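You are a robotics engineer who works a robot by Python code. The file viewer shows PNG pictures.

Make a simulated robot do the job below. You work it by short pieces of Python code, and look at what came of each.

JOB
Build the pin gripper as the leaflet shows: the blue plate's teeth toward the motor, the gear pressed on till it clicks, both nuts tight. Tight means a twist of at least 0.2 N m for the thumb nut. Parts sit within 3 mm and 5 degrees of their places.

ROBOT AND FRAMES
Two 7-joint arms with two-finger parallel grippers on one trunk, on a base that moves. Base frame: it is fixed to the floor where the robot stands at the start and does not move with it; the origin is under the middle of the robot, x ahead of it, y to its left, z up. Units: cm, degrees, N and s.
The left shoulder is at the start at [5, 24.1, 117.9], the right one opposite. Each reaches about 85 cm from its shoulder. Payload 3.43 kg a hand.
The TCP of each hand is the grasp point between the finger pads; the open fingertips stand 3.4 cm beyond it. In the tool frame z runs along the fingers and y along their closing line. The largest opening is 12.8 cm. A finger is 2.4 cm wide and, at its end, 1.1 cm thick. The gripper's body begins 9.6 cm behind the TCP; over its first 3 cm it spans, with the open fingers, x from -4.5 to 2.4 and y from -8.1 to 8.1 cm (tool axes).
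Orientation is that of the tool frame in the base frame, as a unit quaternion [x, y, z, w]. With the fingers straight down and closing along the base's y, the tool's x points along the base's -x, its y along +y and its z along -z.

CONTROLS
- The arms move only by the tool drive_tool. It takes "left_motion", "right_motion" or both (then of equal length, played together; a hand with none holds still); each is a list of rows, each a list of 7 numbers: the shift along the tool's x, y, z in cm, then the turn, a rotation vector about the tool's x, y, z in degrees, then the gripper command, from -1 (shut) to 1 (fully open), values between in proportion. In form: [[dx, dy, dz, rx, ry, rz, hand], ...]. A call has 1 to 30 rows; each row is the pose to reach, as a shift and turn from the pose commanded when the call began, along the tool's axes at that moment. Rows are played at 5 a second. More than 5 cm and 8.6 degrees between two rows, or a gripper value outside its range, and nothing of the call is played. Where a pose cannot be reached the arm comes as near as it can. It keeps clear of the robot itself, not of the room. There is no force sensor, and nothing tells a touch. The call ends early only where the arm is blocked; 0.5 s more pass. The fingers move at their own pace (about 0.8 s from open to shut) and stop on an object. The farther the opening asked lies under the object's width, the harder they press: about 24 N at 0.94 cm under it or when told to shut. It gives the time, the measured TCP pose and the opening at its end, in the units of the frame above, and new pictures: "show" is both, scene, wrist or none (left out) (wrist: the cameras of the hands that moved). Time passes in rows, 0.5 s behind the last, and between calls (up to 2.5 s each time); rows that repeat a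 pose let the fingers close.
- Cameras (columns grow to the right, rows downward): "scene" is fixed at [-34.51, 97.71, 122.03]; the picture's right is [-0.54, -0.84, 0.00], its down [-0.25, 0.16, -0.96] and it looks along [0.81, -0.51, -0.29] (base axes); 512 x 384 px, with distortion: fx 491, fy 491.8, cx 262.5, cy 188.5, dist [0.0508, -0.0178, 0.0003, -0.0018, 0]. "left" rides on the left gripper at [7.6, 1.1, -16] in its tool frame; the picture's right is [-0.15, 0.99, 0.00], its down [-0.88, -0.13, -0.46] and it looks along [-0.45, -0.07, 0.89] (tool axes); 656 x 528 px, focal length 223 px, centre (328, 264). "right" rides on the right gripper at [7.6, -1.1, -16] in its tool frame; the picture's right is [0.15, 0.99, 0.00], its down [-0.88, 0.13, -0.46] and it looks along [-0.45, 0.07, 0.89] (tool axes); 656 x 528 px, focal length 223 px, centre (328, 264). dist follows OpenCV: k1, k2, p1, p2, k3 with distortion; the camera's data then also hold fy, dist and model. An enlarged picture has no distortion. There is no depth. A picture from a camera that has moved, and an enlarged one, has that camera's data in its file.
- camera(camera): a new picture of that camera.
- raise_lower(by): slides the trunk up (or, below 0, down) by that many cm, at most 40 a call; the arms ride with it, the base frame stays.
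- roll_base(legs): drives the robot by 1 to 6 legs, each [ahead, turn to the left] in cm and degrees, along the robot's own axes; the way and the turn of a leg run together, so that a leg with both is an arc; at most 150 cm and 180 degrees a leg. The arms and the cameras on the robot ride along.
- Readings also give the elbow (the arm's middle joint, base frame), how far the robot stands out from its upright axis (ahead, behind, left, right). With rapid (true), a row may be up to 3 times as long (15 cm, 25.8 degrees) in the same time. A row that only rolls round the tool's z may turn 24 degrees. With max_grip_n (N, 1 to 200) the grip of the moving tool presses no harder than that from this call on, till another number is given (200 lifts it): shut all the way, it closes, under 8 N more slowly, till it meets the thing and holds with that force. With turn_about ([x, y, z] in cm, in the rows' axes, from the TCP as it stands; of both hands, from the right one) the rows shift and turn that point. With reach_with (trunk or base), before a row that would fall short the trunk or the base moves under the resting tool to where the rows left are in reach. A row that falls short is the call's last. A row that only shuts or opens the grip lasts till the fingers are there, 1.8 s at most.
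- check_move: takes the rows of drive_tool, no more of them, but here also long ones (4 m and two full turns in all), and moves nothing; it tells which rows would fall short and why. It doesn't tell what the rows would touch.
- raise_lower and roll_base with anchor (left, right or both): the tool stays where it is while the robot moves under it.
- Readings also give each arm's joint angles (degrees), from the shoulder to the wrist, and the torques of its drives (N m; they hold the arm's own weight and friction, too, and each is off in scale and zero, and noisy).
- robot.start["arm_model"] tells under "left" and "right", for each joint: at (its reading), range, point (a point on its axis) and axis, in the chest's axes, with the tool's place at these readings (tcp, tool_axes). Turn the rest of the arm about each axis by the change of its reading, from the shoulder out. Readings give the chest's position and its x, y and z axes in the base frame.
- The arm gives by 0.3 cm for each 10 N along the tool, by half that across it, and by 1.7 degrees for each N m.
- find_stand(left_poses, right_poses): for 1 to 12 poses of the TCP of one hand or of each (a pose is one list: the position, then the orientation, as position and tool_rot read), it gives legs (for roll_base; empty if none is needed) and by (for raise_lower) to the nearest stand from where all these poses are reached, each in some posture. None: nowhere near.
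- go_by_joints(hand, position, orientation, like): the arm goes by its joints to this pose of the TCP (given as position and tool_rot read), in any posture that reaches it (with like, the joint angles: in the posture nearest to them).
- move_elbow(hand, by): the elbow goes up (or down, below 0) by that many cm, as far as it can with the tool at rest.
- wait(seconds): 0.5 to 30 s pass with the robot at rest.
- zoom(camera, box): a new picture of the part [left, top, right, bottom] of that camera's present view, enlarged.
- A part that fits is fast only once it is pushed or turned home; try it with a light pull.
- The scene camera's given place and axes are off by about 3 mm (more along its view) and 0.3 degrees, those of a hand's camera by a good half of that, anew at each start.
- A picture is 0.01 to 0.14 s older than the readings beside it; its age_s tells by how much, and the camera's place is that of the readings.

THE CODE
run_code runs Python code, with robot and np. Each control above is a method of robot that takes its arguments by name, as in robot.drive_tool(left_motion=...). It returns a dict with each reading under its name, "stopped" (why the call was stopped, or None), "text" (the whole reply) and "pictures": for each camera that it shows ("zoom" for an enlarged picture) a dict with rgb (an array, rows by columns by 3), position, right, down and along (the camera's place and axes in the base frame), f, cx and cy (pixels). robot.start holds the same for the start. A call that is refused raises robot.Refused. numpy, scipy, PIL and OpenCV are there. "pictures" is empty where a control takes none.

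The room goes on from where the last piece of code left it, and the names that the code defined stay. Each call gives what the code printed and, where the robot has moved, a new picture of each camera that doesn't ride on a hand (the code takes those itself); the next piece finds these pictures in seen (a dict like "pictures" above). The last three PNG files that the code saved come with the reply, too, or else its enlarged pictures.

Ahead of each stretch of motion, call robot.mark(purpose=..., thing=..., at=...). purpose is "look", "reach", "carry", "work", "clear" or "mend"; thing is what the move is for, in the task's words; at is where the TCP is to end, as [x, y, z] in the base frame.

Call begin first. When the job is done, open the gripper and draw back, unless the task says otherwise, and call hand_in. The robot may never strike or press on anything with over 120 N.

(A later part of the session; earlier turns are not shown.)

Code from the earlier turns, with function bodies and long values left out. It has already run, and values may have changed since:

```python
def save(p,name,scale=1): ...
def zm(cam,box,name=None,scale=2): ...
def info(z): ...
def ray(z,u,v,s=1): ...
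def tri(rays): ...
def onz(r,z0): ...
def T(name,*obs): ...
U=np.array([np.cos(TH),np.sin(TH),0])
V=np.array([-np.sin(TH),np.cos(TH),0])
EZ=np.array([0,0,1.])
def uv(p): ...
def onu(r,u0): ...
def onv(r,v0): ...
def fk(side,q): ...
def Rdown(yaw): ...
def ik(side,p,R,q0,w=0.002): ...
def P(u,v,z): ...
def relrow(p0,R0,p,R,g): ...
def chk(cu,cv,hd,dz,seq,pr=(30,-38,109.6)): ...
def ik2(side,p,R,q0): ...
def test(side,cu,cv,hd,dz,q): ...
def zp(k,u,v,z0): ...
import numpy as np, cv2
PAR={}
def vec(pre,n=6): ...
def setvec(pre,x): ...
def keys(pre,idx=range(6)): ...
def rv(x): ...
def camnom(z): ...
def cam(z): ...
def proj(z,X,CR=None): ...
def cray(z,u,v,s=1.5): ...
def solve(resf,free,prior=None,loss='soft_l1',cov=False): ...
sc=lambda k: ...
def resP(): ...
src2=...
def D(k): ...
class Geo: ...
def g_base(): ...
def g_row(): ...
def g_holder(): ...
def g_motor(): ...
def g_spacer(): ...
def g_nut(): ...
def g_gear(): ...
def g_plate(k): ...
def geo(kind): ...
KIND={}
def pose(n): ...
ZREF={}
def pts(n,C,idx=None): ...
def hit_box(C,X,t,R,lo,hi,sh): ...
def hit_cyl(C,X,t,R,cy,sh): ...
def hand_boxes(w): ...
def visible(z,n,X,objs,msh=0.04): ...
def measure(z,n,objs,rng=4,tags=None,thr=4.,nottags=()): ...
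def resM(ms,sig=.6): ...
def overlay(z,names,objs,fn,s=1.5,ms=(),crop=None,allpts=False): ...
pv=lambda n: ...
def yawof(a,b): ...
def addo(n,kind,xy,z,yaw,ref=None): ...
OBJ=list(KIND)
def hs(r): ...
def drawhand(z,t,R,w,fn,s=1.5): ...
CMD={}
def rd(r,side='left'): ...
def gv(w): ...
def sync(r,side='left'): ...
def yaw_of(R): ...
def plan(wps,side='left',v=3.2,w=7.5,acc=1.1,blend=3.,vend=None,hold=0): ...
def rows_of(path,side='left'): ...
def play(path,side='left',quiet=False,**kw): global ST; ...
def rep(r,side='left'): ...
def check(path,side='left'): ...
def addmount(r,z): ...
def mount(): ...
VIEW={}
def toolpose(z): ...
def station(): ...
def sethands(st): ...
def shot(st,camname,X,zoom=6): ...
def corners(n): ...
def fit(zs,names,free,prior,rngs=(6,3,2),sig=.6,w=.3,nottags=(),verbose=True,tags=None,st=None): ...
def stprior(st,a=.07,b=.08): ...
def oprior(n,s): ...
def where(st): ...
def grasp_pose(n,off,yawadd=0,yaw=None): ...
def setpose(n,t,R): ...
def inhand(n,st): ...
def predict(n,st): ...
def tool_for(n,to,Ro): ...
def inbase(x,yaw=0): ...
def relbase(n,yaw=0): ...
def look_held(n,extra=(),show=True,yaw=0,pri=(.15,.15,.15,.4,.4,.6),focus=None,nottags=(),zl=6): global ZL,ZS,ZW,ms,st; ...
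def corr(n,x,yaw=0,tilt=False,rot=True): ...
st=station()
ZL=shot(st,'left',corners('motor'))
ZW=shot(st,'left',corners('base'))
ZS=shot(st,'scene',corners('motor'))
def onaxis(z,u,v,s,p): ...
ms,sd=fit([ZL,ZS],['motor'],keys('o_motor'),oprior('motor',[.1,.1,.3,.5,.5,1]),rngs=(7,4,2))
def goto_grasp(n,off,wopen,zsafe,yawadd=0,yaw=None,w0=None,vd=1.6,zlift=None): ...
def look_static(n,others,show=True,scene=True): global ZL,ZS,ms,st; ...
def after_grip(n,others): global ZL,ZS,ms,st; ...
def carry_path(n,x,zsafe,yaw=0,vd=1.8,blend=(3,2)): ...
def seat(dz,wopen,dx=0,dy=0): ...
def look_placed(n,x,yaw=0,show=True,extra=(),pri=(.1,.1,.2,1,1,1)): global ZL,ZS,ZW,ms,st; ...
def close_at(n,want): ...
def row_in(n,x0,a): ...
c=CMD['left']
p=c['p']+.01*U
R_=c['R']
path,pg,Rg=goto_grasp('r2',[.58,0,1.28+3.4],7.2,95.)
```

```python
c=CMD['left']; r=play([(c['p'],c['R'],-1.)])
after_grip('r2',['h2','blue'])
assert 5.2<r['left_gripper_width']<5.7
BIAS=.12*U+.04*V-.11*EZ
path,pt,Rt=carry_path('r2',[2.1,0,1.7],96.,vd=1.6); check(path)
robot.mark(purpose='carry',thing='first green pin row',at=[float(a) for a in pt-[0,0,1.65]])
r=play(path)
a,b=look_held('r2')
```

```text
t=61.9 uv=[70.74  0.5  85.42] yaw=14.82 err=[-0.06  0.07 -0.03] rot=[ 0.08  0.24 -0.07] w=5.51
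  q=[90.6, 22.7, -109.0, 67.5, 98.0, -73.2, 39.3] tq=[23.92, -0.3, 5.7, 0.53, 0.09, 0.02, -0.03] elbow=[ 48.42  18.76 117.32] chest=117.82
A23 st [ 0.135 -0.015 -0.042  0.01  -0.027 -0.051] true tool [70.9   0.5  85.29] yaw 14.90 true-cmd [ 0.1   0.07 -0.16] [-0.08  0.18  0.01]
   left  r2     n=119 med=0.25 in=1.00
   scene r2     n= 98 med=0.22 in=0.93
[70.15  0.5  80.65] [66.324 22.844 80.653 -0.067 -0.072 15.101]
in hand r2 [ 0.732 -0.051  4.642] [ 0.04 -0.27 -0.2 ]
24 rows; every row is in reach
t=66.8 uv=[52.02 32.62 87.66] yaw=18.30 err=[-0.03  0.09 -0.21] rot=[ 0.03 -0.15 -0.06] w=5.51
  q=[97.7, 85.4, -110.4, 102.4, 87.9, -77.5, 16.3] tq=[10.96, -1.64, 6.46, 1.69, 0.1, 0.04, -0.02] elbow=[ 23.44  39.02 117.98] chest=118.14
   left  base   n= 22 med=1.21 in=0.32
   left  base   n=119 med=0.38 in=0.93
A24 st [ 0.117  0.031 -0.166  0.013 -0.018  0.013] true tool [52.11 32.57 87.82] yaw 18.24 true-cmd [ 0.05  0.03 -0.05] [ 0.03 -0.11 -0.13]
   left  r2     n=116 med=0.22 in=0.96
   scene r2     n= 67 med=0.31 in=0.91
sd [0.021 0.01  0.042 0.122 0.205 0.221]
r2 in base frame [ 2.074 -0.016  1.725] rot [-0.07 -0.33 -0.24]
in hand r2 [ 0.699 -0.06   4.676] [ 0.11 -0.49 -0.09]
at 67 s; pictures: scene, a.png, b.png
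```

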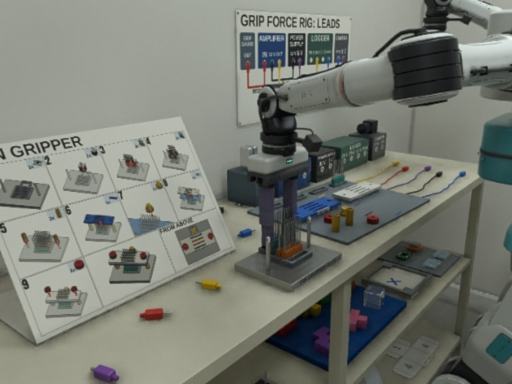

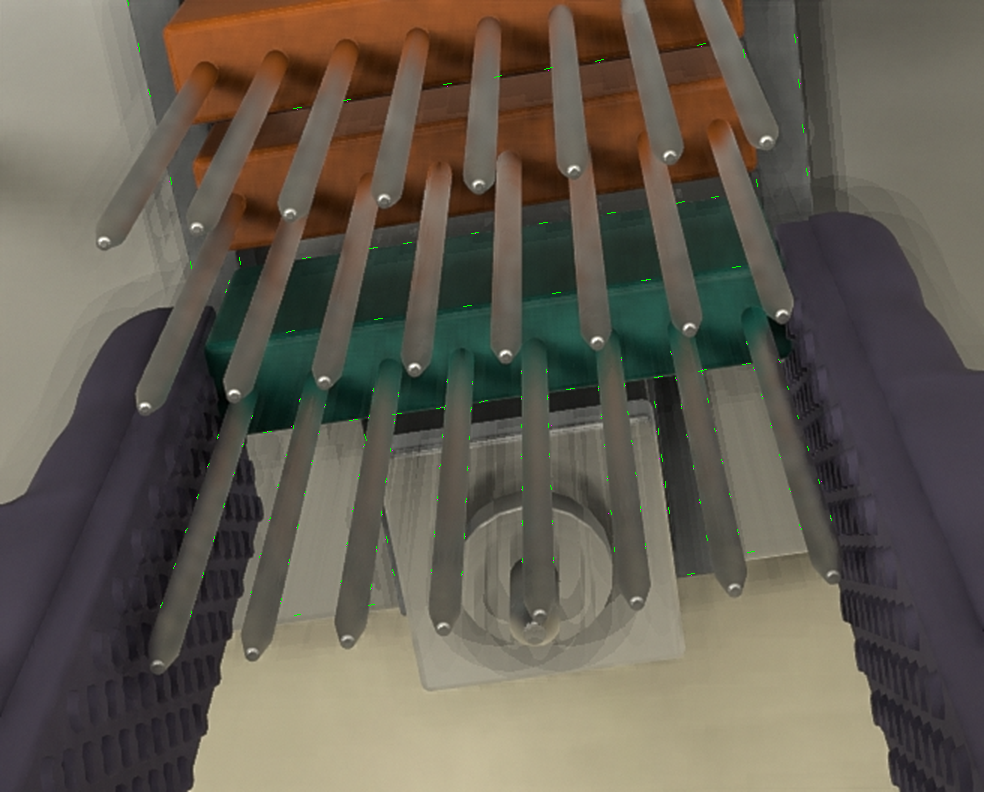

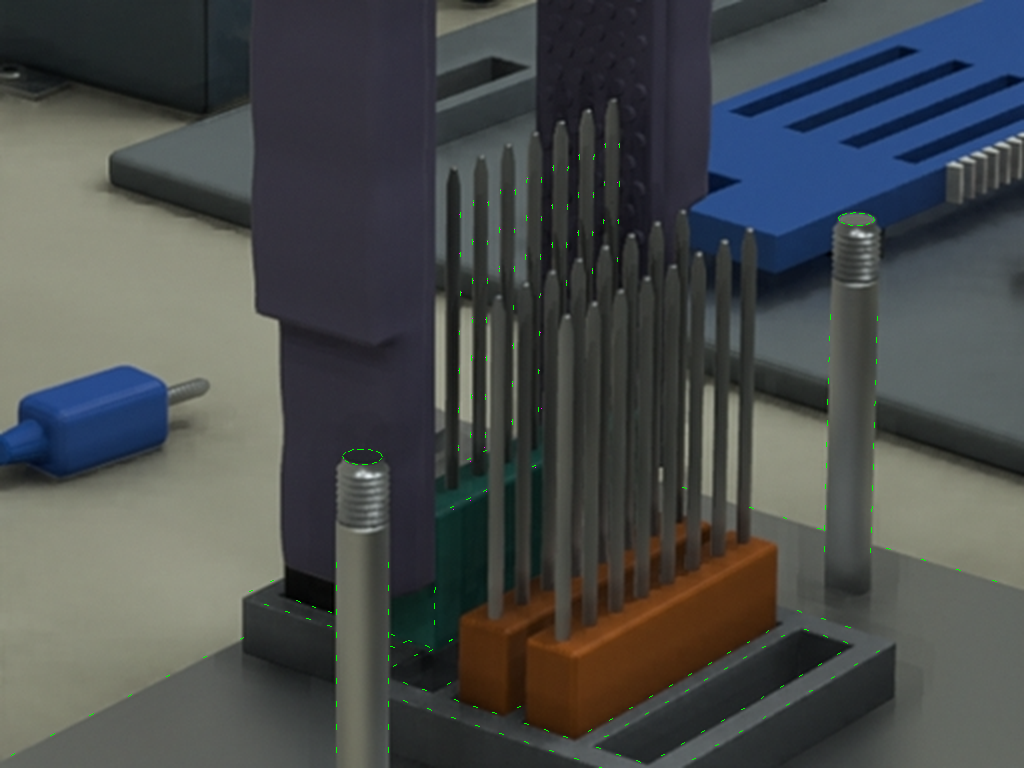

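```python
def row_in(n,x0,a,extra=()):
    p1,R1_=corr(n,[x0-.01,0,1.15],rot=False); c=CMD['left']['p']
    play([((p1+c)/2+np.r_[(p1-c)[:2]/2,0],R1_,-1),(p1,R1_,-1)],quiet=True); a,b=look_held(n,show=False,extra=extra)
    if abs(a[0]-x0)>.07 or abs(a[1])>.08: print('not centred'); return a
    p1,R1_=corr(n,[x0+.3*(a[0]-x0),.3*a[1],.65],rot=False); c=CMD['left']['p']
    play([(np.r_[p1[:2],c[2]-.22],R1_,-1),(p1,R1_,-1)])
    a,b=look_held(n,show=False,extra=extra)
    overlay(ZL,['base',n],OBJ,'a.png'); overlay(ZS,['base',n],OBJ,'b.png',2)
    return a
a=row_in('r2',2.1,a,extra=['r1','r3'])
```

```text
A25 st [ 0.088  0.01  -0.113 -0.049 -0.001  0.044] true tool [52.12 32.69 87.17] yaw 18.26 true-cmd [ 0.05  0.14 -0.12] [ 0.03 -0.16 -0.11]
sd [0.022 0.011 0.032 0.132 0.22  0.259]
r2 in base frame [2.088 0.103 1.129] rot [-0.1  -0.3  -0.36]
in hand r2 [ 0.704 -0.06   4.628] [ 0.11 -0.41  0.06]
not centred
at 68 s; pictures: scene, 223_zoom.png, 224_zoom.png, 225_zoom.png
```

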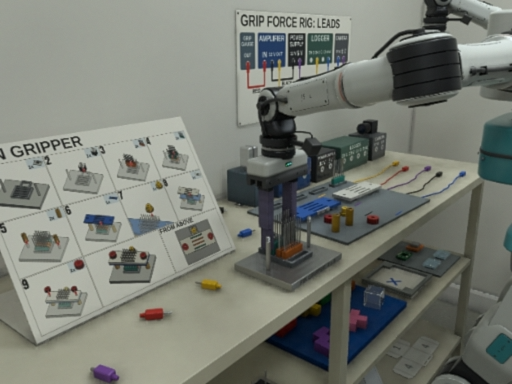

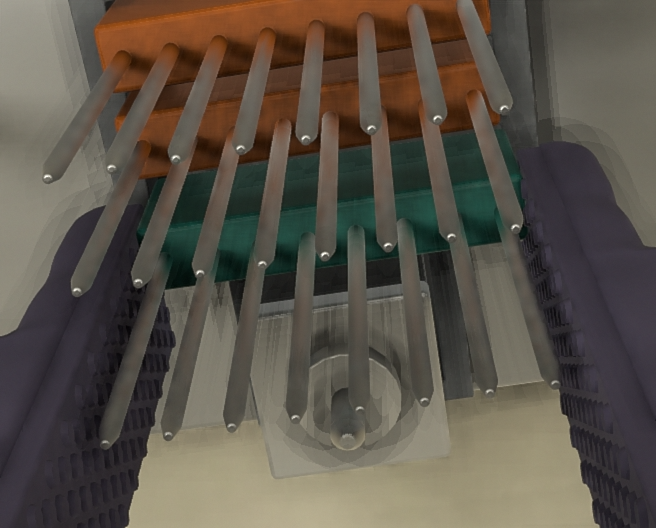

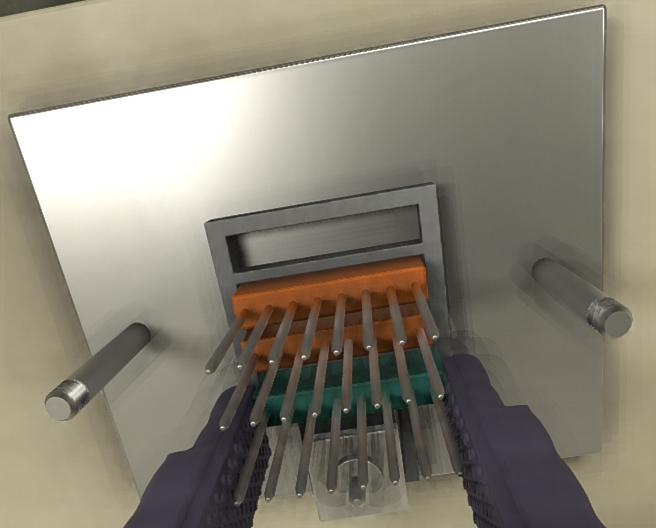

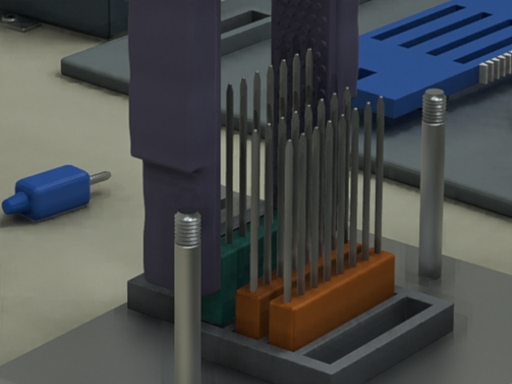

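```python
p1,R1_=corr('r2',[2.1,.015,.65],rot=False); c=CMD['left']['p']
r=play([(np.r_[p1[:2],c[2]-.05],R1_,-1),(np.r_[p1[:2],c[2]-.25],R1_,-1),(p1,R1_,-1)])
a,b=look_held('r2',show=False,extra=['r1','r3'])
overlay(ZL,['base','r2'],OBJ,'a.png'); overlay(ZS,['base','r2'],OBJ,'b.png',2)
```

```text
t=68.4 uv=[52.15 32.59 86.76] yaw=18.30 err=[ 0.07  0.13 -0.05] rot=[ 0.14 -0.14 -0.06] w=5.51
  q=[96.4, 84.8, -111.0, 101.7, 87.6, -75.7, 16.4] tq=[10.56, -1.98, 6.3, 1.46, 0.17, 0.05, -0.09] elbow=[ 24.1   39.1  117.96] chest=118.13
A26 st [-0.064 -0.034 -0.018  0.007  0.019  0.014] true tool [52.15 32.56 86.71] yaw 18.33 true-cmd [ 0.07  0.09 -0.1 ] [ 0.   -0.12 -0.03]
sd [0.024 0.013 0.038 0.139 0.256 0.258]
r2 in base frame [ 2.114 -0.028  0.671] rot [-0.1  -0.13 -0.5 ]
in hand r2 [ 0.704 -0.059  4.625] [ 0.1  -0.29  0.26]
at 68 s; pictures: scene, a.png, b.png
```

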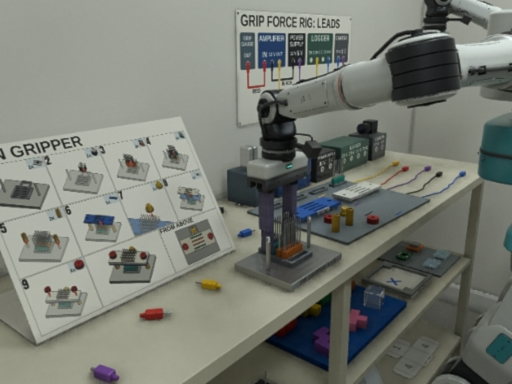

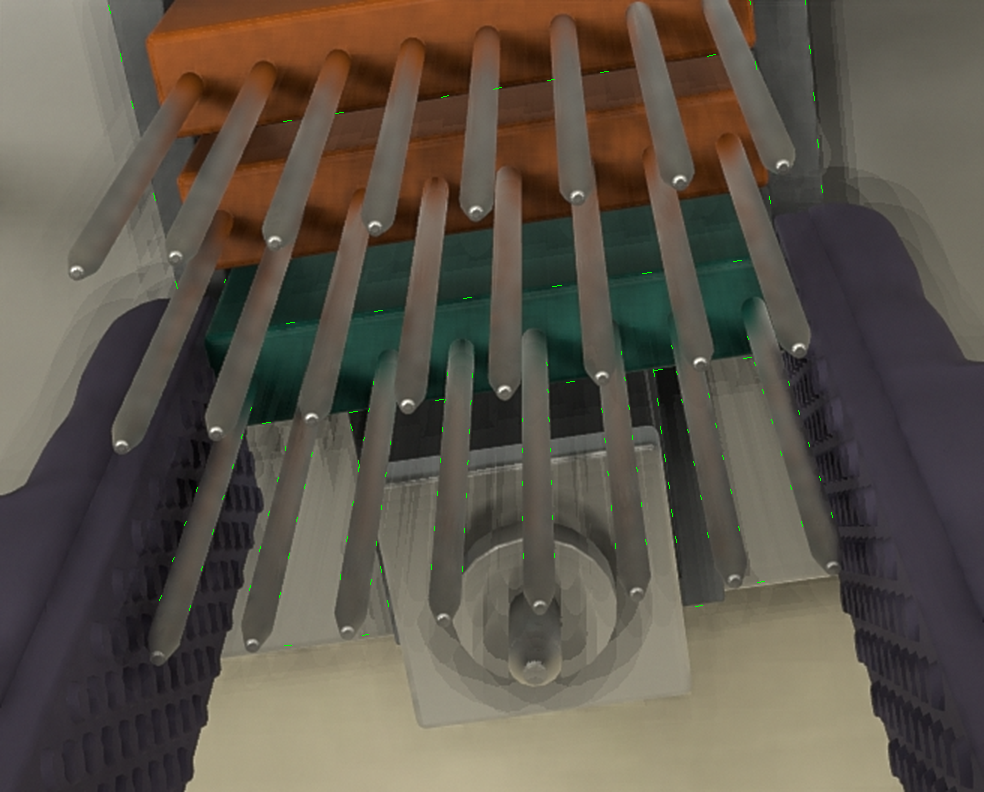

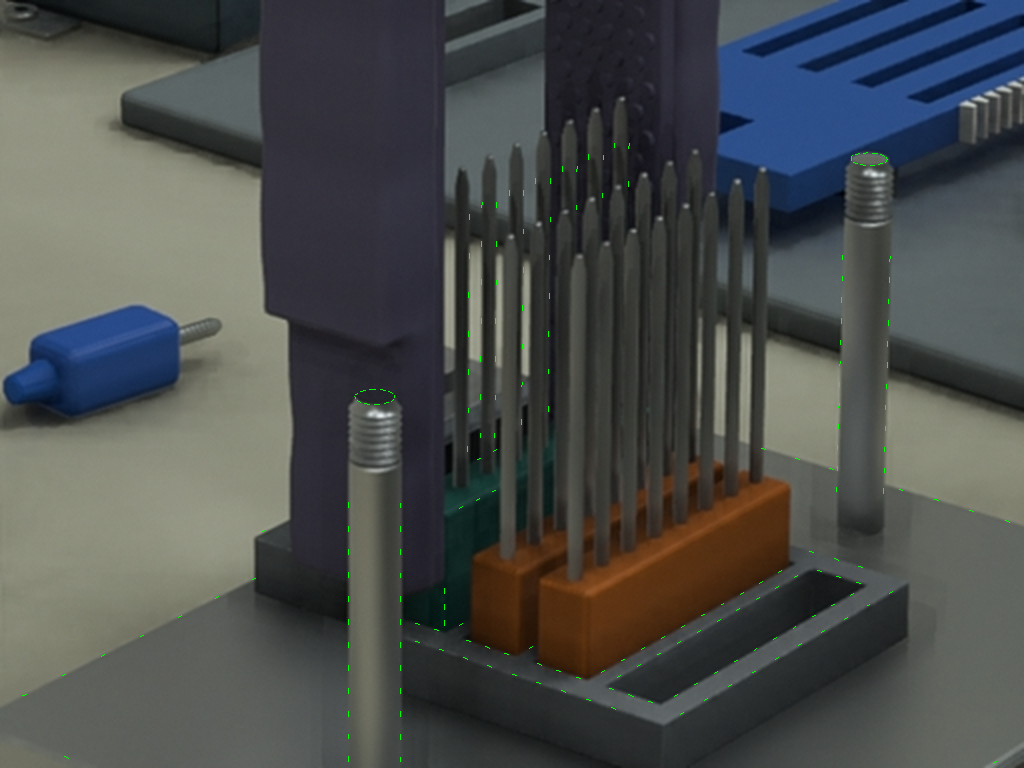

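```python
r=seat(.63,6.9,dx=-.015,dy=0.)
look_placed('r2',[2.1,0,.06],extra=['r1','r3'])
```

```text
t=69.7 uv=[52.14 32.52 86.13] yaw=18.30 err=[ 0.08  0.05 -0.05] rot=[ 0.14 -0.14 -0.06] w=6.9
  q=[95.5, 84.6, -111.3, 101.6, 87.3, -74.5, 16.5] tq=[10.56, -1.33, 6.31, 1.61, 0.1, 0.05, -0.05] elbow=[ 24.06  38.94 117.72] chest=118.14
A27 st [ 0.123 -0.031 -0.1    0.016 -0.04   0.051] true tool [52.17 32.53 86.07] yaw 18.29 true-cmd [ 0.1   0.07 -0.11] [ 0.03 -0.12 -0.07]
   left  r2     n= 96 med=0.23 in=0.98
   scene r2     n= 57 med=0.32 in=0.96
r2 in base frame [ 2.089 -0.043  0.084] rot [ 0.03  0.02 -0.21]
at 70 s; pictures: scene, a.png, b.png
```

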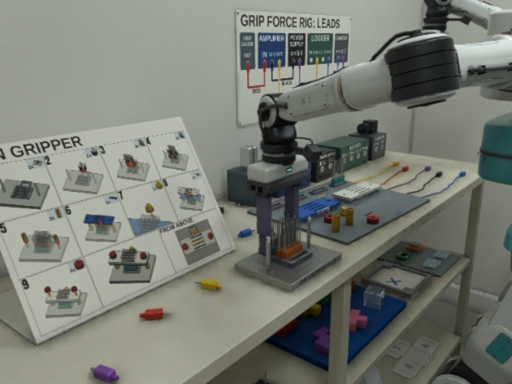

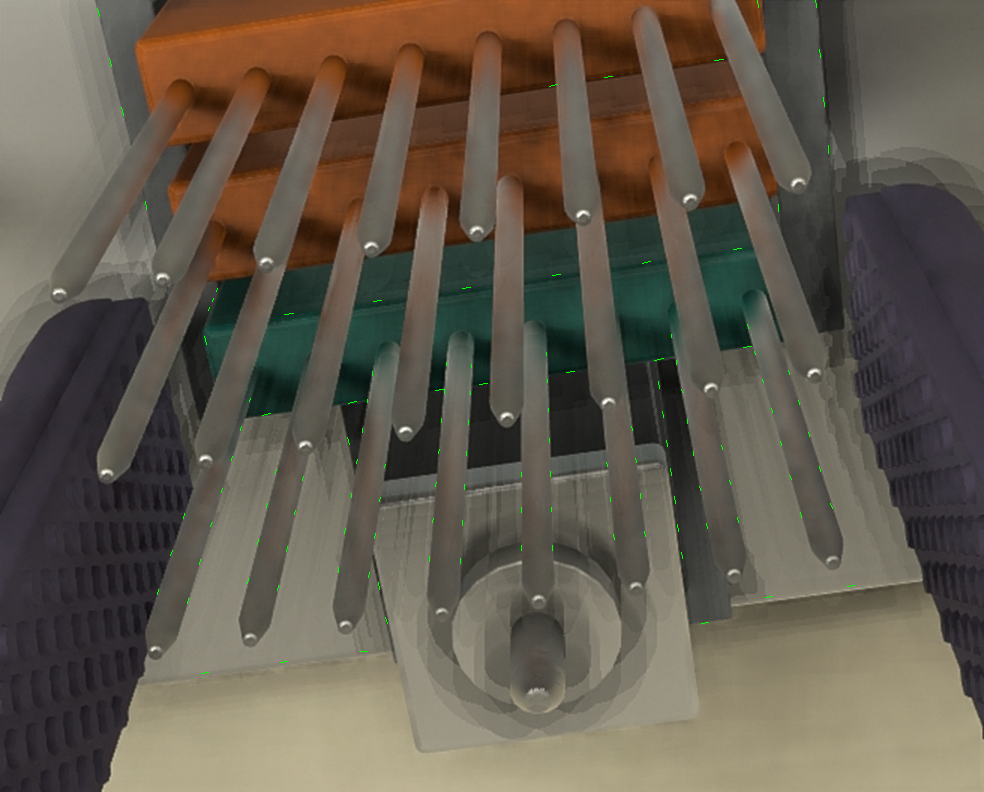

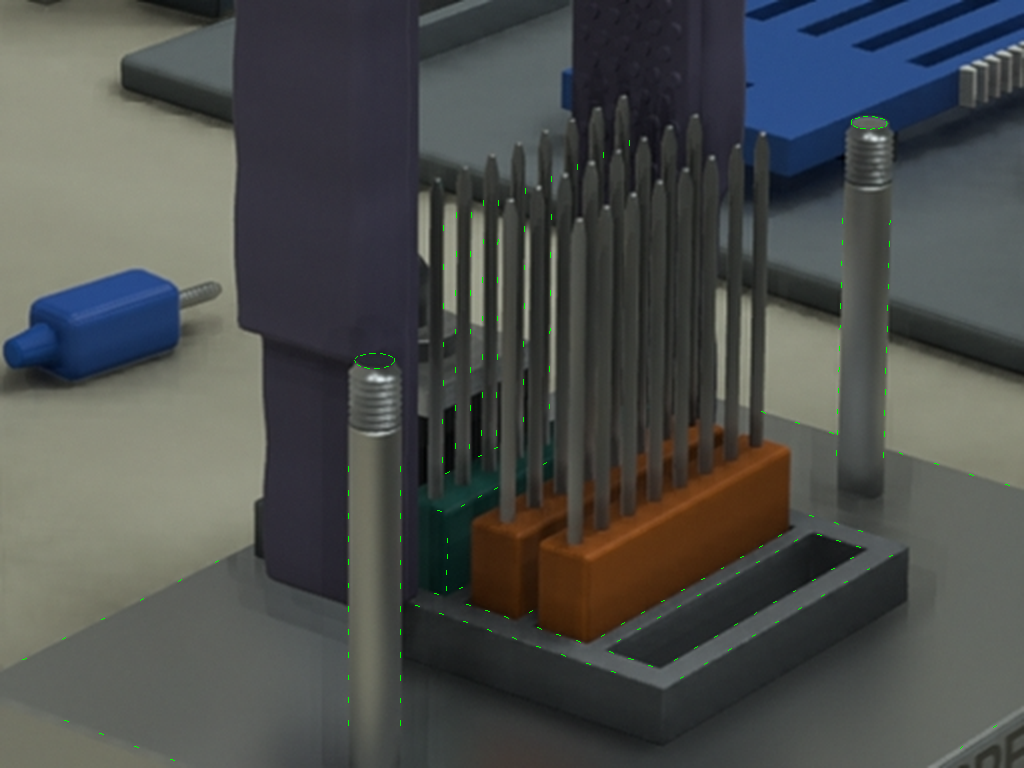

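```python
BIAS=.0*U-.03*V-.15*EZ
path,pg,Rg=goto_grasp('r4',[-.58,0,1.28+3.4],7.2,95.)
check(path)
robot.mark(purpose='reach',thing='second green pin row',at=[float(a) for a in pg])
r=play(path)
look_static('r4',['h4','white'])
```

```text
26 rows; every row is in reach
t=75.0 uv=[ 68.51 -18.74  85.33] yaw=15.17 err=[ 0.04 -0.05 -0.15] rot=[ 0.13 -0.1   0.04] w=7.1
  q=[87.8, -4.9, -106.8, 51.1, 98.7, -75.8, 51.5] tq=[24.27, -0.66, 4.69, 0.88, 0.0, 0.15, 0.01] elbow=[ 49.68   4.01 116.14] chest=117.92
   left  r4     n=132 med=0.30 in=0.96
   left  h4     n= 28 med=0.36 in=0.96
   left  white  n=198 med=0.26 in=0.94
A28 st [ 0.082 -0.063 -0.038 -0.054 -0.003  0.047] true tool [ 68.48 -18.72  85.37] yaw 15.23 true-cmd [ 0.   -0.03 -0.11] [ 0.18 -0.02  0.1 ]
part in finger frame [-0.57  -0.016  4.719] yaw diff 0.1
at 75 s; pictures: scene, a.png, b.png
```

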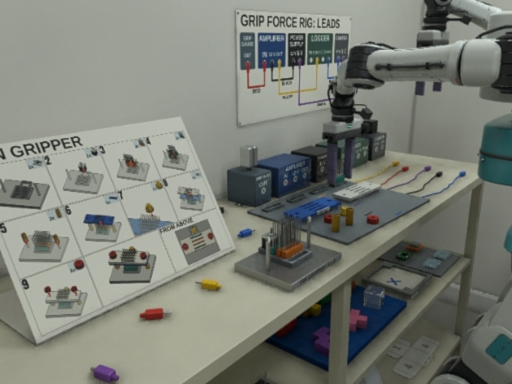

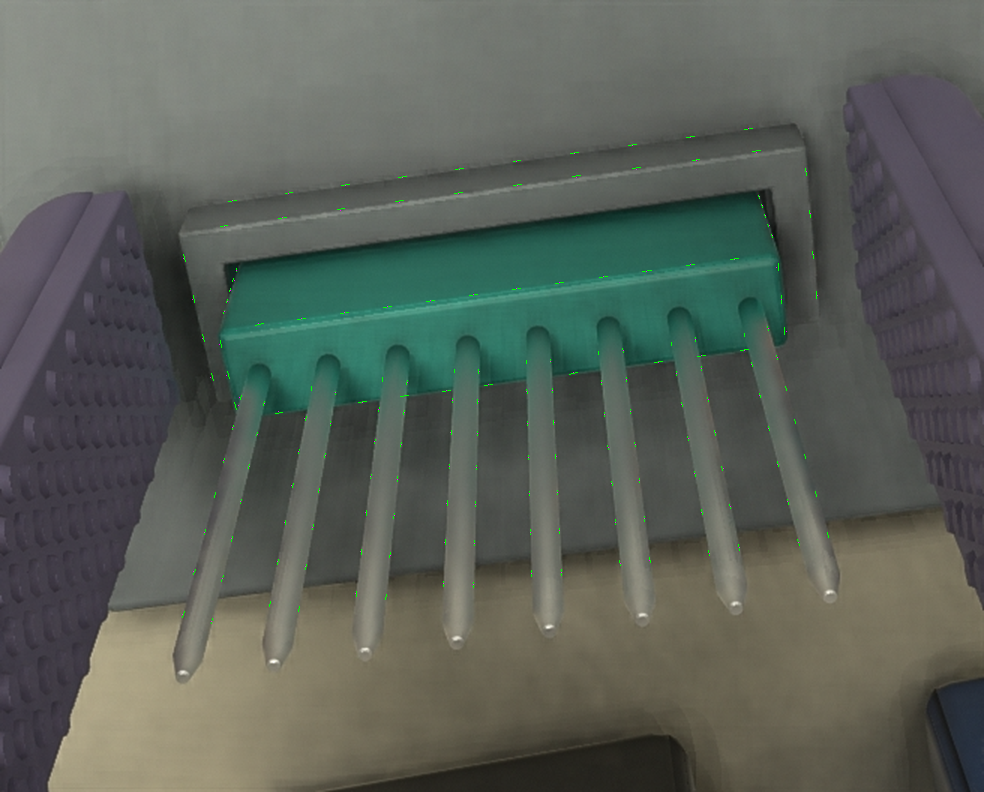

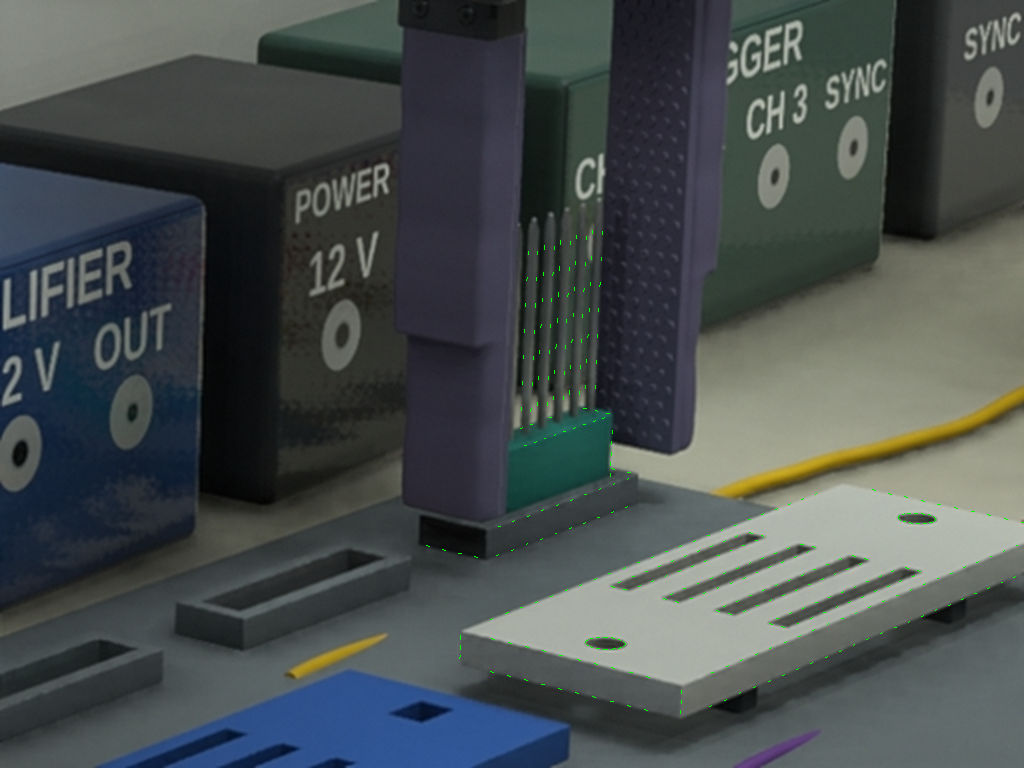

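```python
c=CMD['left']; r=play([(c['p'],c['R'],-1.)])
after_grip('r4',['h4','white'])
assert 5.2<r['left_gripper_width']<5.7
BIAS=.10*U+.04*V-.13*EZ
path,pt,Rt=carry_path('r4',[-2.1,0,1.45],96.,vd=1.7); check(path)
robot.mark(purpose='carry',thing='second green pin row',at=[float(a) for a in pt-[0,0,1.4]])
r=play(path)
a,b=look_held('r4',extra=['r1','r3'])
```

```text
t=76.2 uv=[ 68.5  -18.76  85.34] yaw=15.17 err=[ 0.03 -0.07 -0.14] rot=[ 0.13 -0.1   0.04] w=5.51
  q=[87.8, -4.9, -106.8, 51.2, 98.6, -75.8, 51.5] tq=[24.06, -0.65, 4.74, 0.79, 0.1, 0.07, -0.01] elbow=[ 49.68   4.01 116.14] chest=117.92
A29 st [ 0.084 -0.066 -0.1   -0.03  -0.024  0.024] true tool [ 68.48 -18.73  85.33] yaw 15.17 true-cmd [ 0.01 -0.04 -0.16] [ 0.22 -0.08  0.04]
   left  r4     n=119 med=0.23 in=1.00
   scene r4     n= 55 med=0.31 in=0.84
[ 68.97 -18.8   80.65] [71.36   4.181 80.654  0.007 -0.046 15.137]
in hand r4 [-0.48  -0.052  4.676] [0.18 0.09 0.04]
29 rows; every row is in reach
t=82.2 uv=[46.43 32.51 87.66] yaw=18.89 err=[-0.2  -0.02 -0.01] rot=[0.14 0.08 0.29] w=5.51
  q=[100.1, 96.2, -111.7, 113.3, 84.0, -79.8, 17.7] tq=[7.83, -2.37, 6.38, 1.66, 0.14, -0.08, 0.03] elbow=[ 17.67  39.43 116.62] chest=117.79
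   left  base   n= 19 med=0.19 in=0.84
   left  r1     n= 30 med=0.68 in=0.70
   left  r3     n= 17 med=0.34 in=0.71
   left  base   n= 31 med=0.41 in=0.61
   left  r1     n= 42 med=1.18 in=0.40
   left  r3     n= 27 med=1.07 in=0.48
A30 st [-0.001  0.024 -0.046  0.025  0.013  0.016] true tool [46.56 32.46 87.55] yaw 18.82 true-cmd [-0.07 -0.07 -0.12] [0.14 0.02 0.22]
   left  r4     n=132 med=0.63 in=0.76
   scene r4     n= 67 med=0.50 in=0.97
sd [0.016 0.012 0.025 0.136 0.192 0.273]
r4 in base frame [-2.225 -0.106  1.403] rot [ 0.09 -0.01  0.38]
in hand r4 [-0.526 -0.061  4.728] [ 0.23  0.1  -0.13]
at 82 s; pictures: scene, a.png, b.png
```

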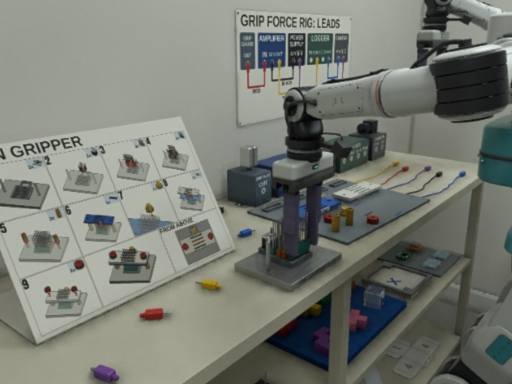

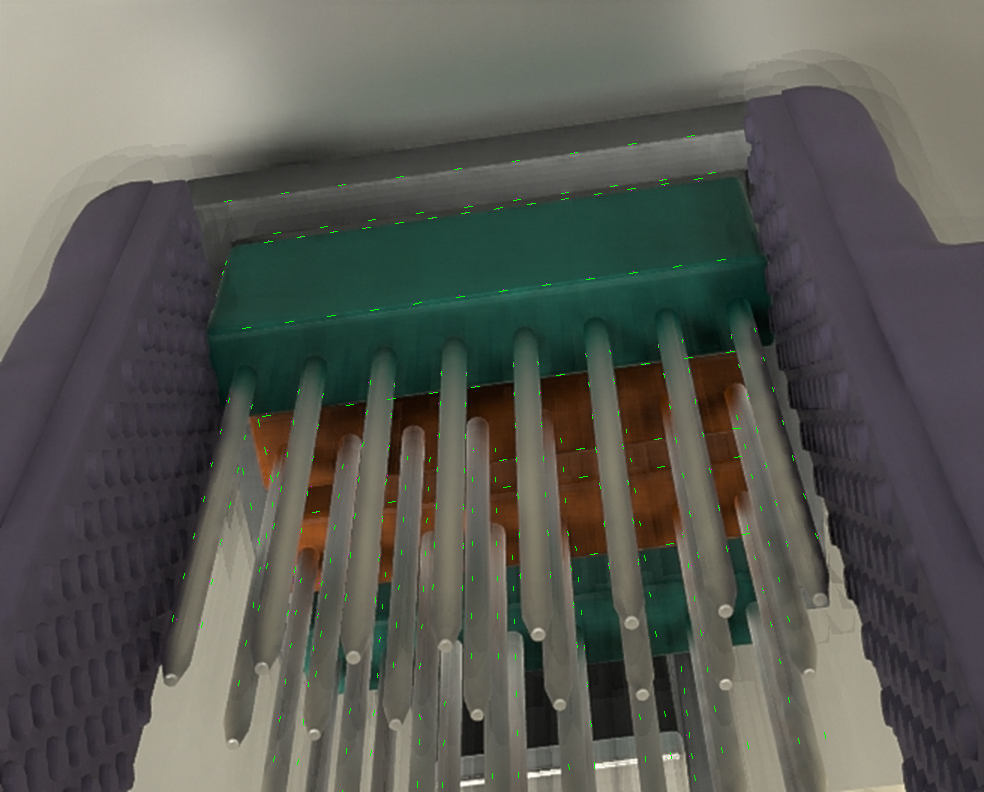

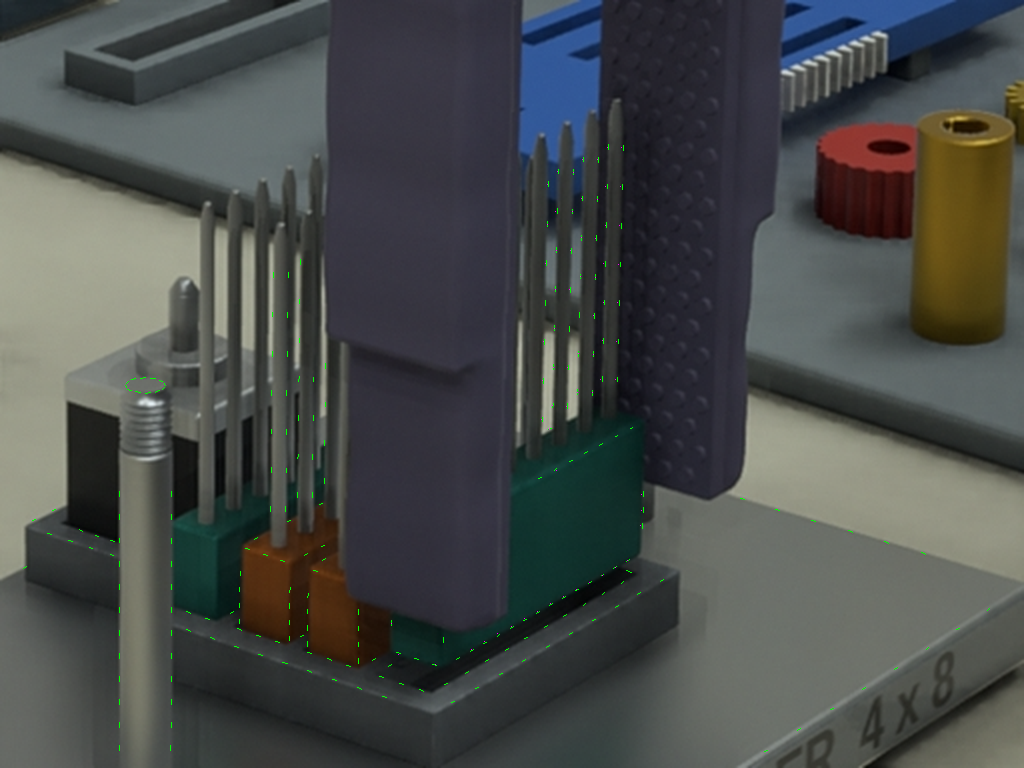

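```python
src2=src2.replace("g.rect(0,0,0,D('ba'),D('bb'),14,16,'plate')","g.rect(D('pox'),D('poy'),0,D('ba'),D('bb'),14,16,'plate')")
_K,_ZR=dict(KIND),dict(ZREF); exec(src2); KIND.update(_K); ZREF.update(_ZR)
PAR['d.pox']=0.;PAR['d.poy']=0.; DK=[k for k in PAR if k.startswith('d.')]
sts=['A10','A11','A12','A13','A16','A17','A20','A21','A24','A25','A26','A27']
zs=[VIEW[s][2] for s in sts]
for rng in(4,2):
    mm=[m for z in zs for m in [measure(z,'base',['base'],rng,tags=['plate'])] if m]
    for m in mm:
        g=geo('base'); keep=g.P[m['idx'],0]<2.5
        for k in('idx','p','nr'): m[k]=m[k][keep]
    solve(lambda:resM(mm),['d.pox','d.poy','d.bb'],{'d.pox':(0,.1),'d.poy':(0,.1),'d.bb':(16.83,.1)})
print(PAR['d.pox'],PAR['d.poy'],PAR['d.bb'])
g=geo('base')
for s,m in zip(sts,mm):
    r_=resM([m],1.); Pp=g.P[m['idx']]
    print(s,[round(float(np.median(r_[k])),2) if k.any() else None for k in (Pp[:,0]<-6.5,Pp[:,1]>8.3,Pp[:,1]<-8.3)])
overlay(ZW,['base'],OBJ,'a.png')
```

```text
0.025846670350847558 0.021613601115755145 16.819789844567932
A10 [0.39, -0.38, -0.09]
A11 [0.08, -0.87, 0.17]
A12 [-0.17, 0.13, 0.45]
A13 [0.03, -0.69, -0.3]
A16 [0.1, -0.21, -0.49]
A17 [-0.34, 0.62, 0.25]
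A20 [-0.49, 0.55, 0.28]
A21 [-0.35, 0.51, 0.13]
A24 [0.16, 0.12, -0.76]
A25 [-0.08, -0.94, 0.23]
A26 [0.01, 0.48, 0.2]
A27 [0.48, -0.82, -0.27]
at 82 s; pictures: a.png
```

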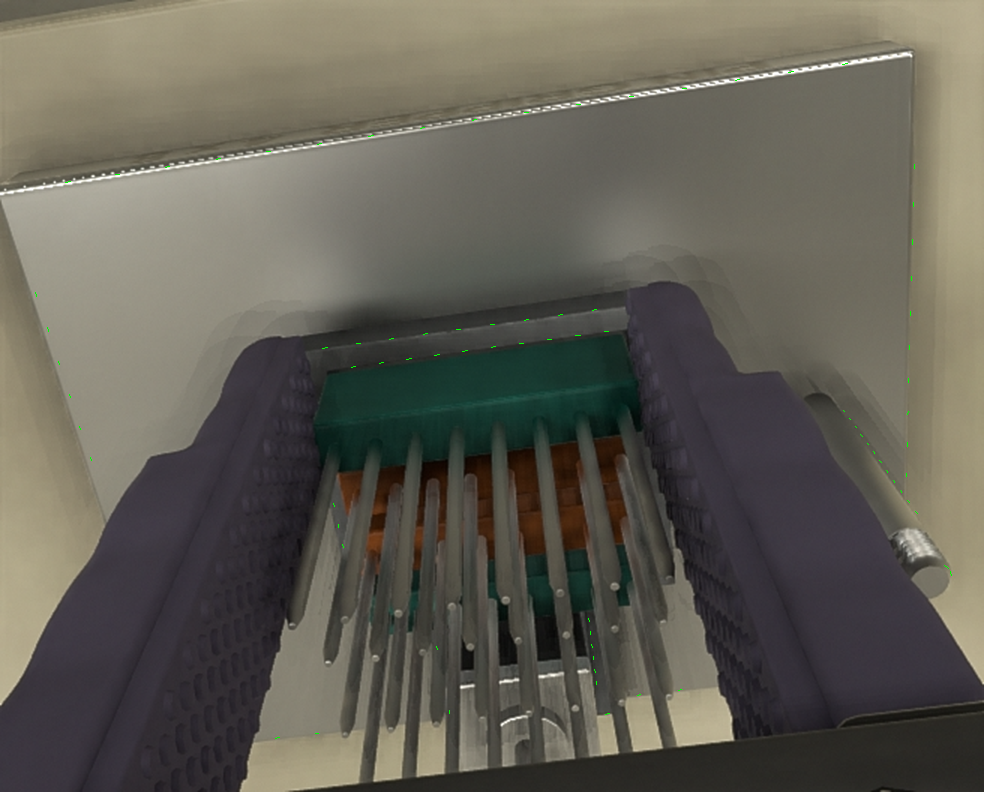

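```python
src2=src2.replace("|((g.tag=='pocketo')&(g.P[:,0]<3.3))","|((g.tag=='pocketo')&(g.P[:,0]<3.3))|((g.tag=='plate')&(g.P[:,0]>6.5))")
_K,_ZR=dict(KIND),dict(ZREF); exec(src2); KIND.update(_K); ZREF.update(_ZR)
def refit_held(n,extra=(),show=True,yaw=0,pri=(.15,.15,.15,.4,.4,.6),nottags=()):
    global ms
    ms,sd=fit([ZL,ZW],['base']+list(extra),keys('st_'+st),stprior(st),st=st,verbose=show,nottags=('posttop',)+tuple(nottags))
    where(st); predict(n,st)
    ms2,sd=fit([ZL,ZS],[n],keys('o_'+n),oprior(n,pri),rngs=(5,3,2),verbose=show,nottags=nottags); ms+=ms2
    a,b=relbase(n,yaw); inhand(n,st)
    if show:
        overlay(ZL,['base',n]+list(extra),OBJ,'a.png',ms=ms); overlay(ZS,['base',n]+list(extra),OBJ,'b.png',2,ms=ms)
    return a,b
def look_held(n,extra=(),show=True,yaw=0,pri=(.15,.15,.15,.4,.4,.6),focus=None,nottags=(),zl=6):
    global st,ZL,ZS,ZW
    st=station(); predict(n,st)
    X=corners(n) if focus is None else focus
    ZL=shot(st,'left',X,zl); ZW=shot(st,'left',corners('base')); ZS=shot(st,'scene',np.vstack([X,inbase([0,0,1])[0]]))
    return refit_held(n,extra,show,yaw,pri,nottags)
a,b=refit_held('r4')
```

```text
left  base   n= 23 med=0.23 in=1.00
   left  base   n= 65 med=0.30 in=0.86
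A30 st [-0.015  0.094 -0.054  0.051  0.028  0.037] true tool [46.57 32.54 87.54] yaw 18.84 true-cmd [-0.07  0.01 -0.13] [0.16 0.04 0.24]
   left  r4     n=132 med=0.32 in=0.95
   scene r4     n= 73 med=0.25 in=0.99
r4 in base frame [-2.234 -0.021  1.431] rot [ 0.12 -0.27  0.18]
in hand r4 [-0.51  -0.059  4.691] [ 0.23 -0.17  0.09]
at 82 s; pictures: a.png, b.png
```

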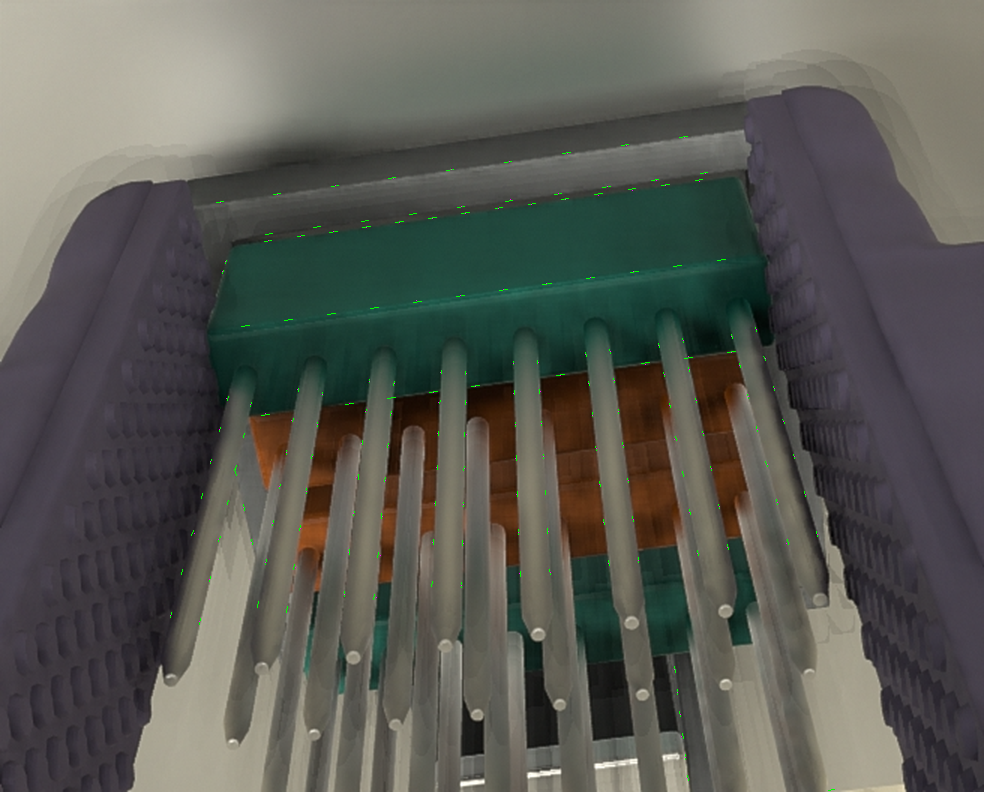

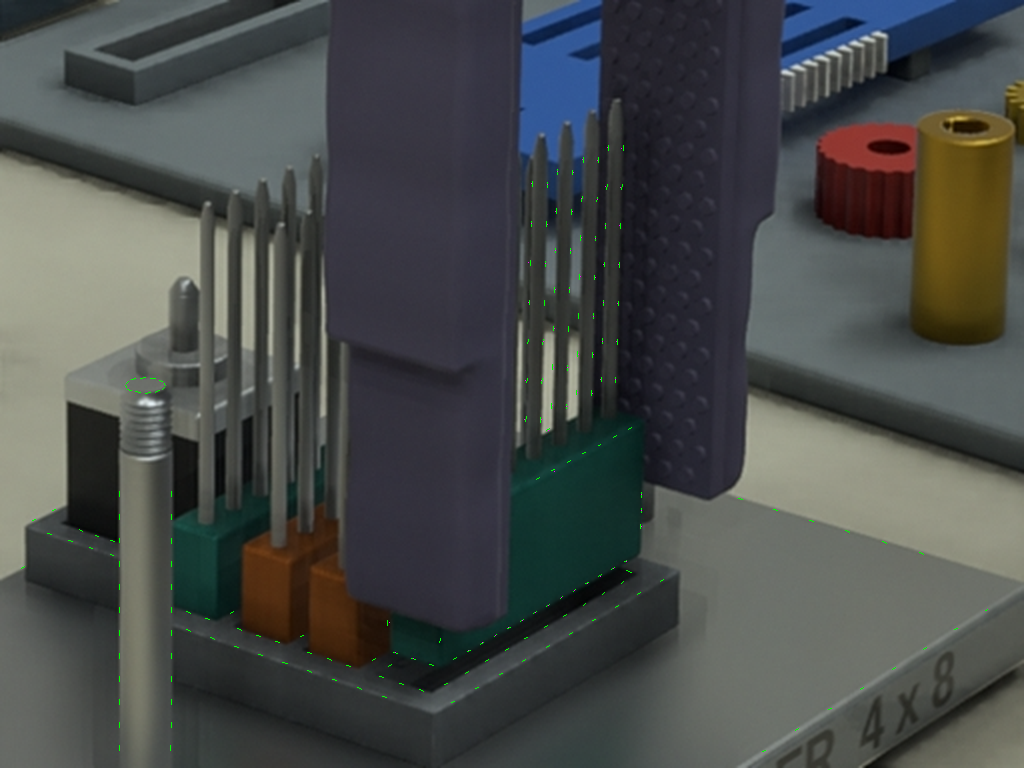

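```python
p1,R1_=corr('r4',[-2.135,-.02,1.13],rot=False); c=CMD['left']['p']
play([(np.r_[p1[:2],c[2]-.12],R1_,-1),(p1,R1_,-1)],quiet=True); a,b=look_held('r4',show=False)
if abs(a[0]+2.1)<.06 and abs(a[1])<.08:
    p1,R1_=corr('r4',[-2.1+.3*(a[0]+2.1),.3*a[1],.65],rot=False); c=CMD['left']['p']
    play([(np.r_[p1[:2],c[2]-.22],R1_,-1),(p1,R1_,-1)])
    a,b=look_held('r4',show=False)
overlay(ZL,['base','r4'],OBJ,'a.png'); overlay(ZS,['base','r4'],OBJ,'b.png',2)
```

```text
A31 st [ 0.004  0.045  0.023  0.027 -0.001  0.013] true tool [46.74 32.51 87.24] yaw 18.95 true-cmd [ 0.01 -0.02 -0.13] [0.09 0.01 0.35]
r4 in base frame [-2.07  -0.059  1.162] rot [ 0.03 -0.36  0.23]
in hand r4 [-0.502 -0.06   4.662] [ 0.25 -0.26  0.15]
t=83.7 uv=[46.69 32.49 86.84] yaw=19.00 err=[-0.02 -0.08 -0.02] rot=[0.14 0.08 0.4 ] w=5.51
  q=[99.3, 95.5, -112.4, 112.7, 83.7, -78.2, 17.8] tq=[7.26, -2.15, 6.03, 1.64, 0.07, 0.15, -0.05] elbow=[ 18.14  39.12 116.87] chest=117.79
A32 st [ 0.043  0.037 -0.002  0.019 -0.011  0.013] true tool [46.74 32.5  86.75] yaw 18.97 true-cmd [ 0.03 -0.07 -0.1 ] [0.17 0.05 0.37]
r4 in base frame [-2.068 -0.054  0.631] rot [ 0.14 -0.18  0.29]
in hand r4 [-0.499 -0.059  4.707] [ 0.22 -0.09  0.11]
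at 84 s; pictures: scene, a.png, b.png
```

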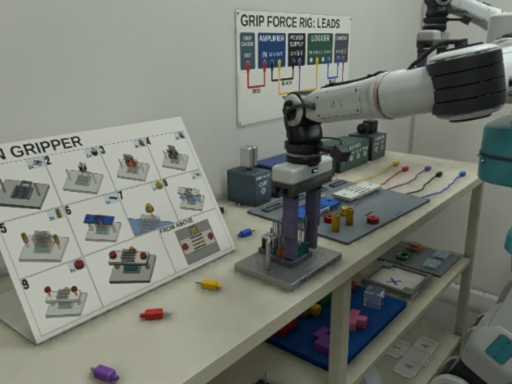

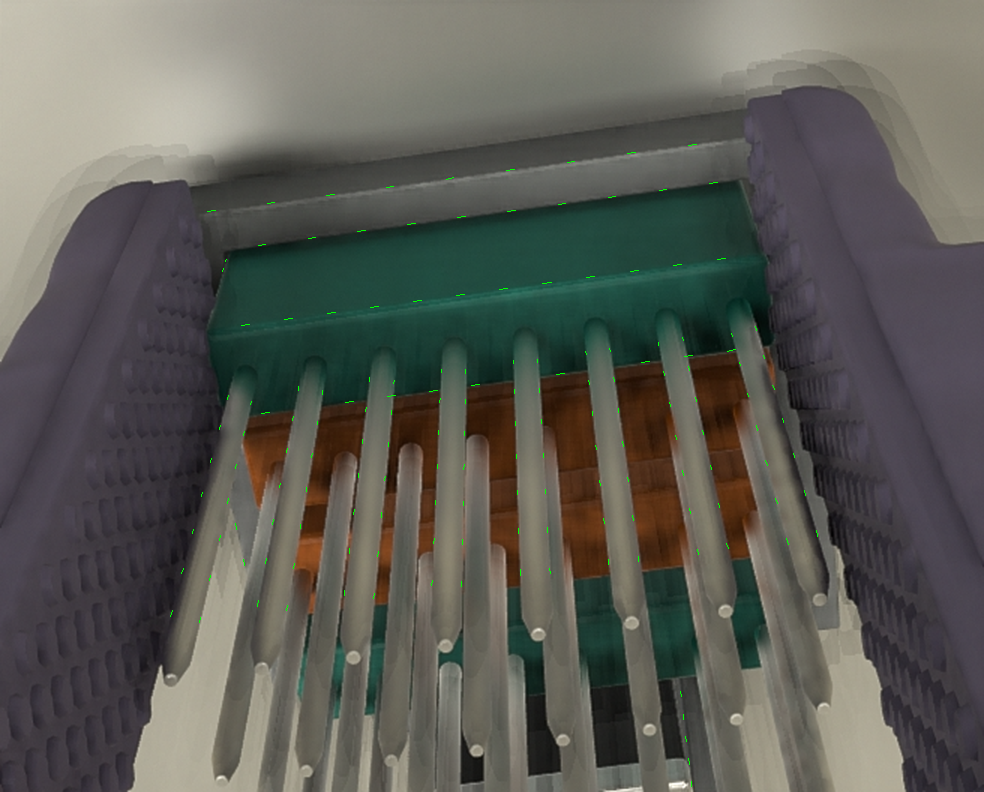

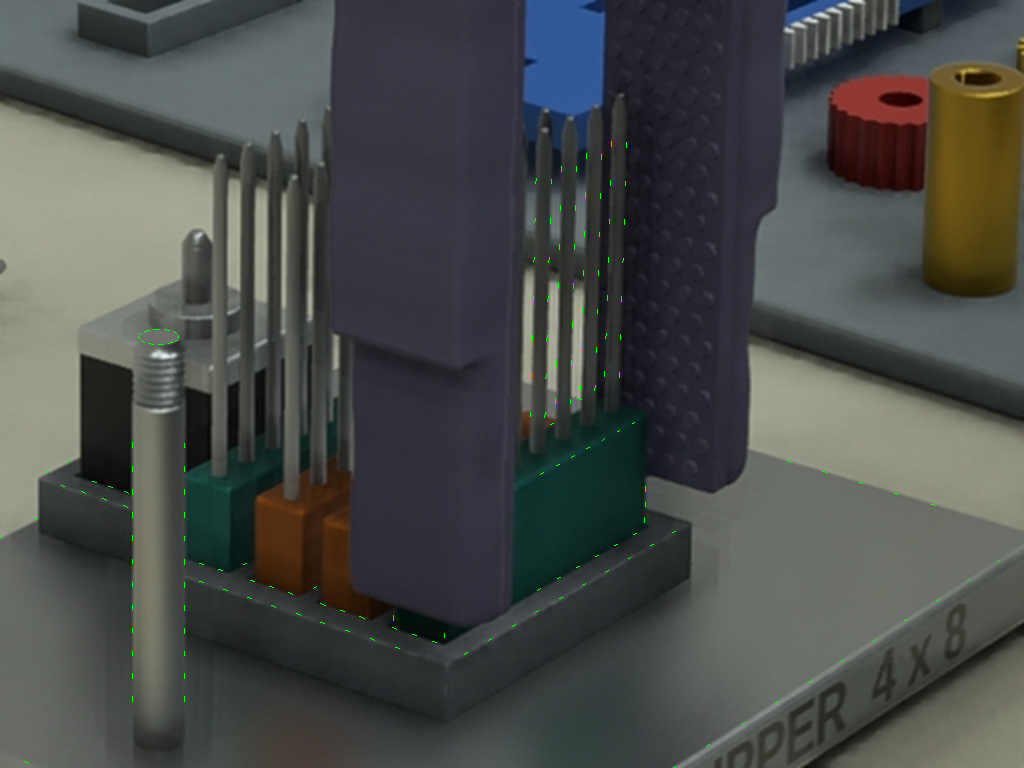

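```python
r=seat(.6,6.9,dx=-.03,dy=.02)
def look_placed(n,x,yaw=0,show=True,extra=(),pri=(.1,.1,.2,1,1,1),nottags=()):
    global st,ZL,ZS,ZW,ms
    st=station(); setpose(n,*inbase(x,yaw))
    ZL=shot(st,'left',corners(n)); ZW=shot(st,'left',corners('base')); ZS=shot(st,'scene',corners(n))
    ms,sd=fit([ZL,ZW],['base']+list(extra),keys('st_'+st),stprior(st),st=st,nottags=('posttop',),verbose=False); where(st)
    ms,sd=fit([ZL,ZS],[n],keys('o_'+n),oprior(n,pri),rngs=(6,3,2),nottags=nottags); relbase(n,yaw)
    if show: overlay(ZL,['base',n],OBJ,'a.png'); overlay(ZS,['base',n],OBJ,'b.png',2)
look_placed('r4',[-2.1,0,.06])
```

```text
t=85.0 uv=[46.7  32.63 86.29] yaw=19.00 err=[0.02 0.04 0.03] rot=[0.14 0.08 0.4 ] w=6.87
  q=[98.6, 95.3, -112.9, 112.4, 83.3, -77.1, 17.9] tq=[7.44, -1.97, 5.89, 1.96, 0.06, 0.03, 0.0] elbow=[ 18.3   39.19 116.9 ] chest=117.79
A33 st [ 0.109  0.08  -0.018  0.037 -0.037  0.011] true tool [46.68 32.55 86.22] yaw 18.83 true-cmd [-0.   -0.04 -0.03] [0.19 0.1  0.23]
   left  r4     n=134 med=0.32 in=0.96
   scene r4     n= 81 med=0.27 in=0.98
r4 in base frame [-2.125 -0.019  0.081] rot [ 0.08 -0.15  0.07]
at 85 s; pictures: scene, a.png, b.png
```

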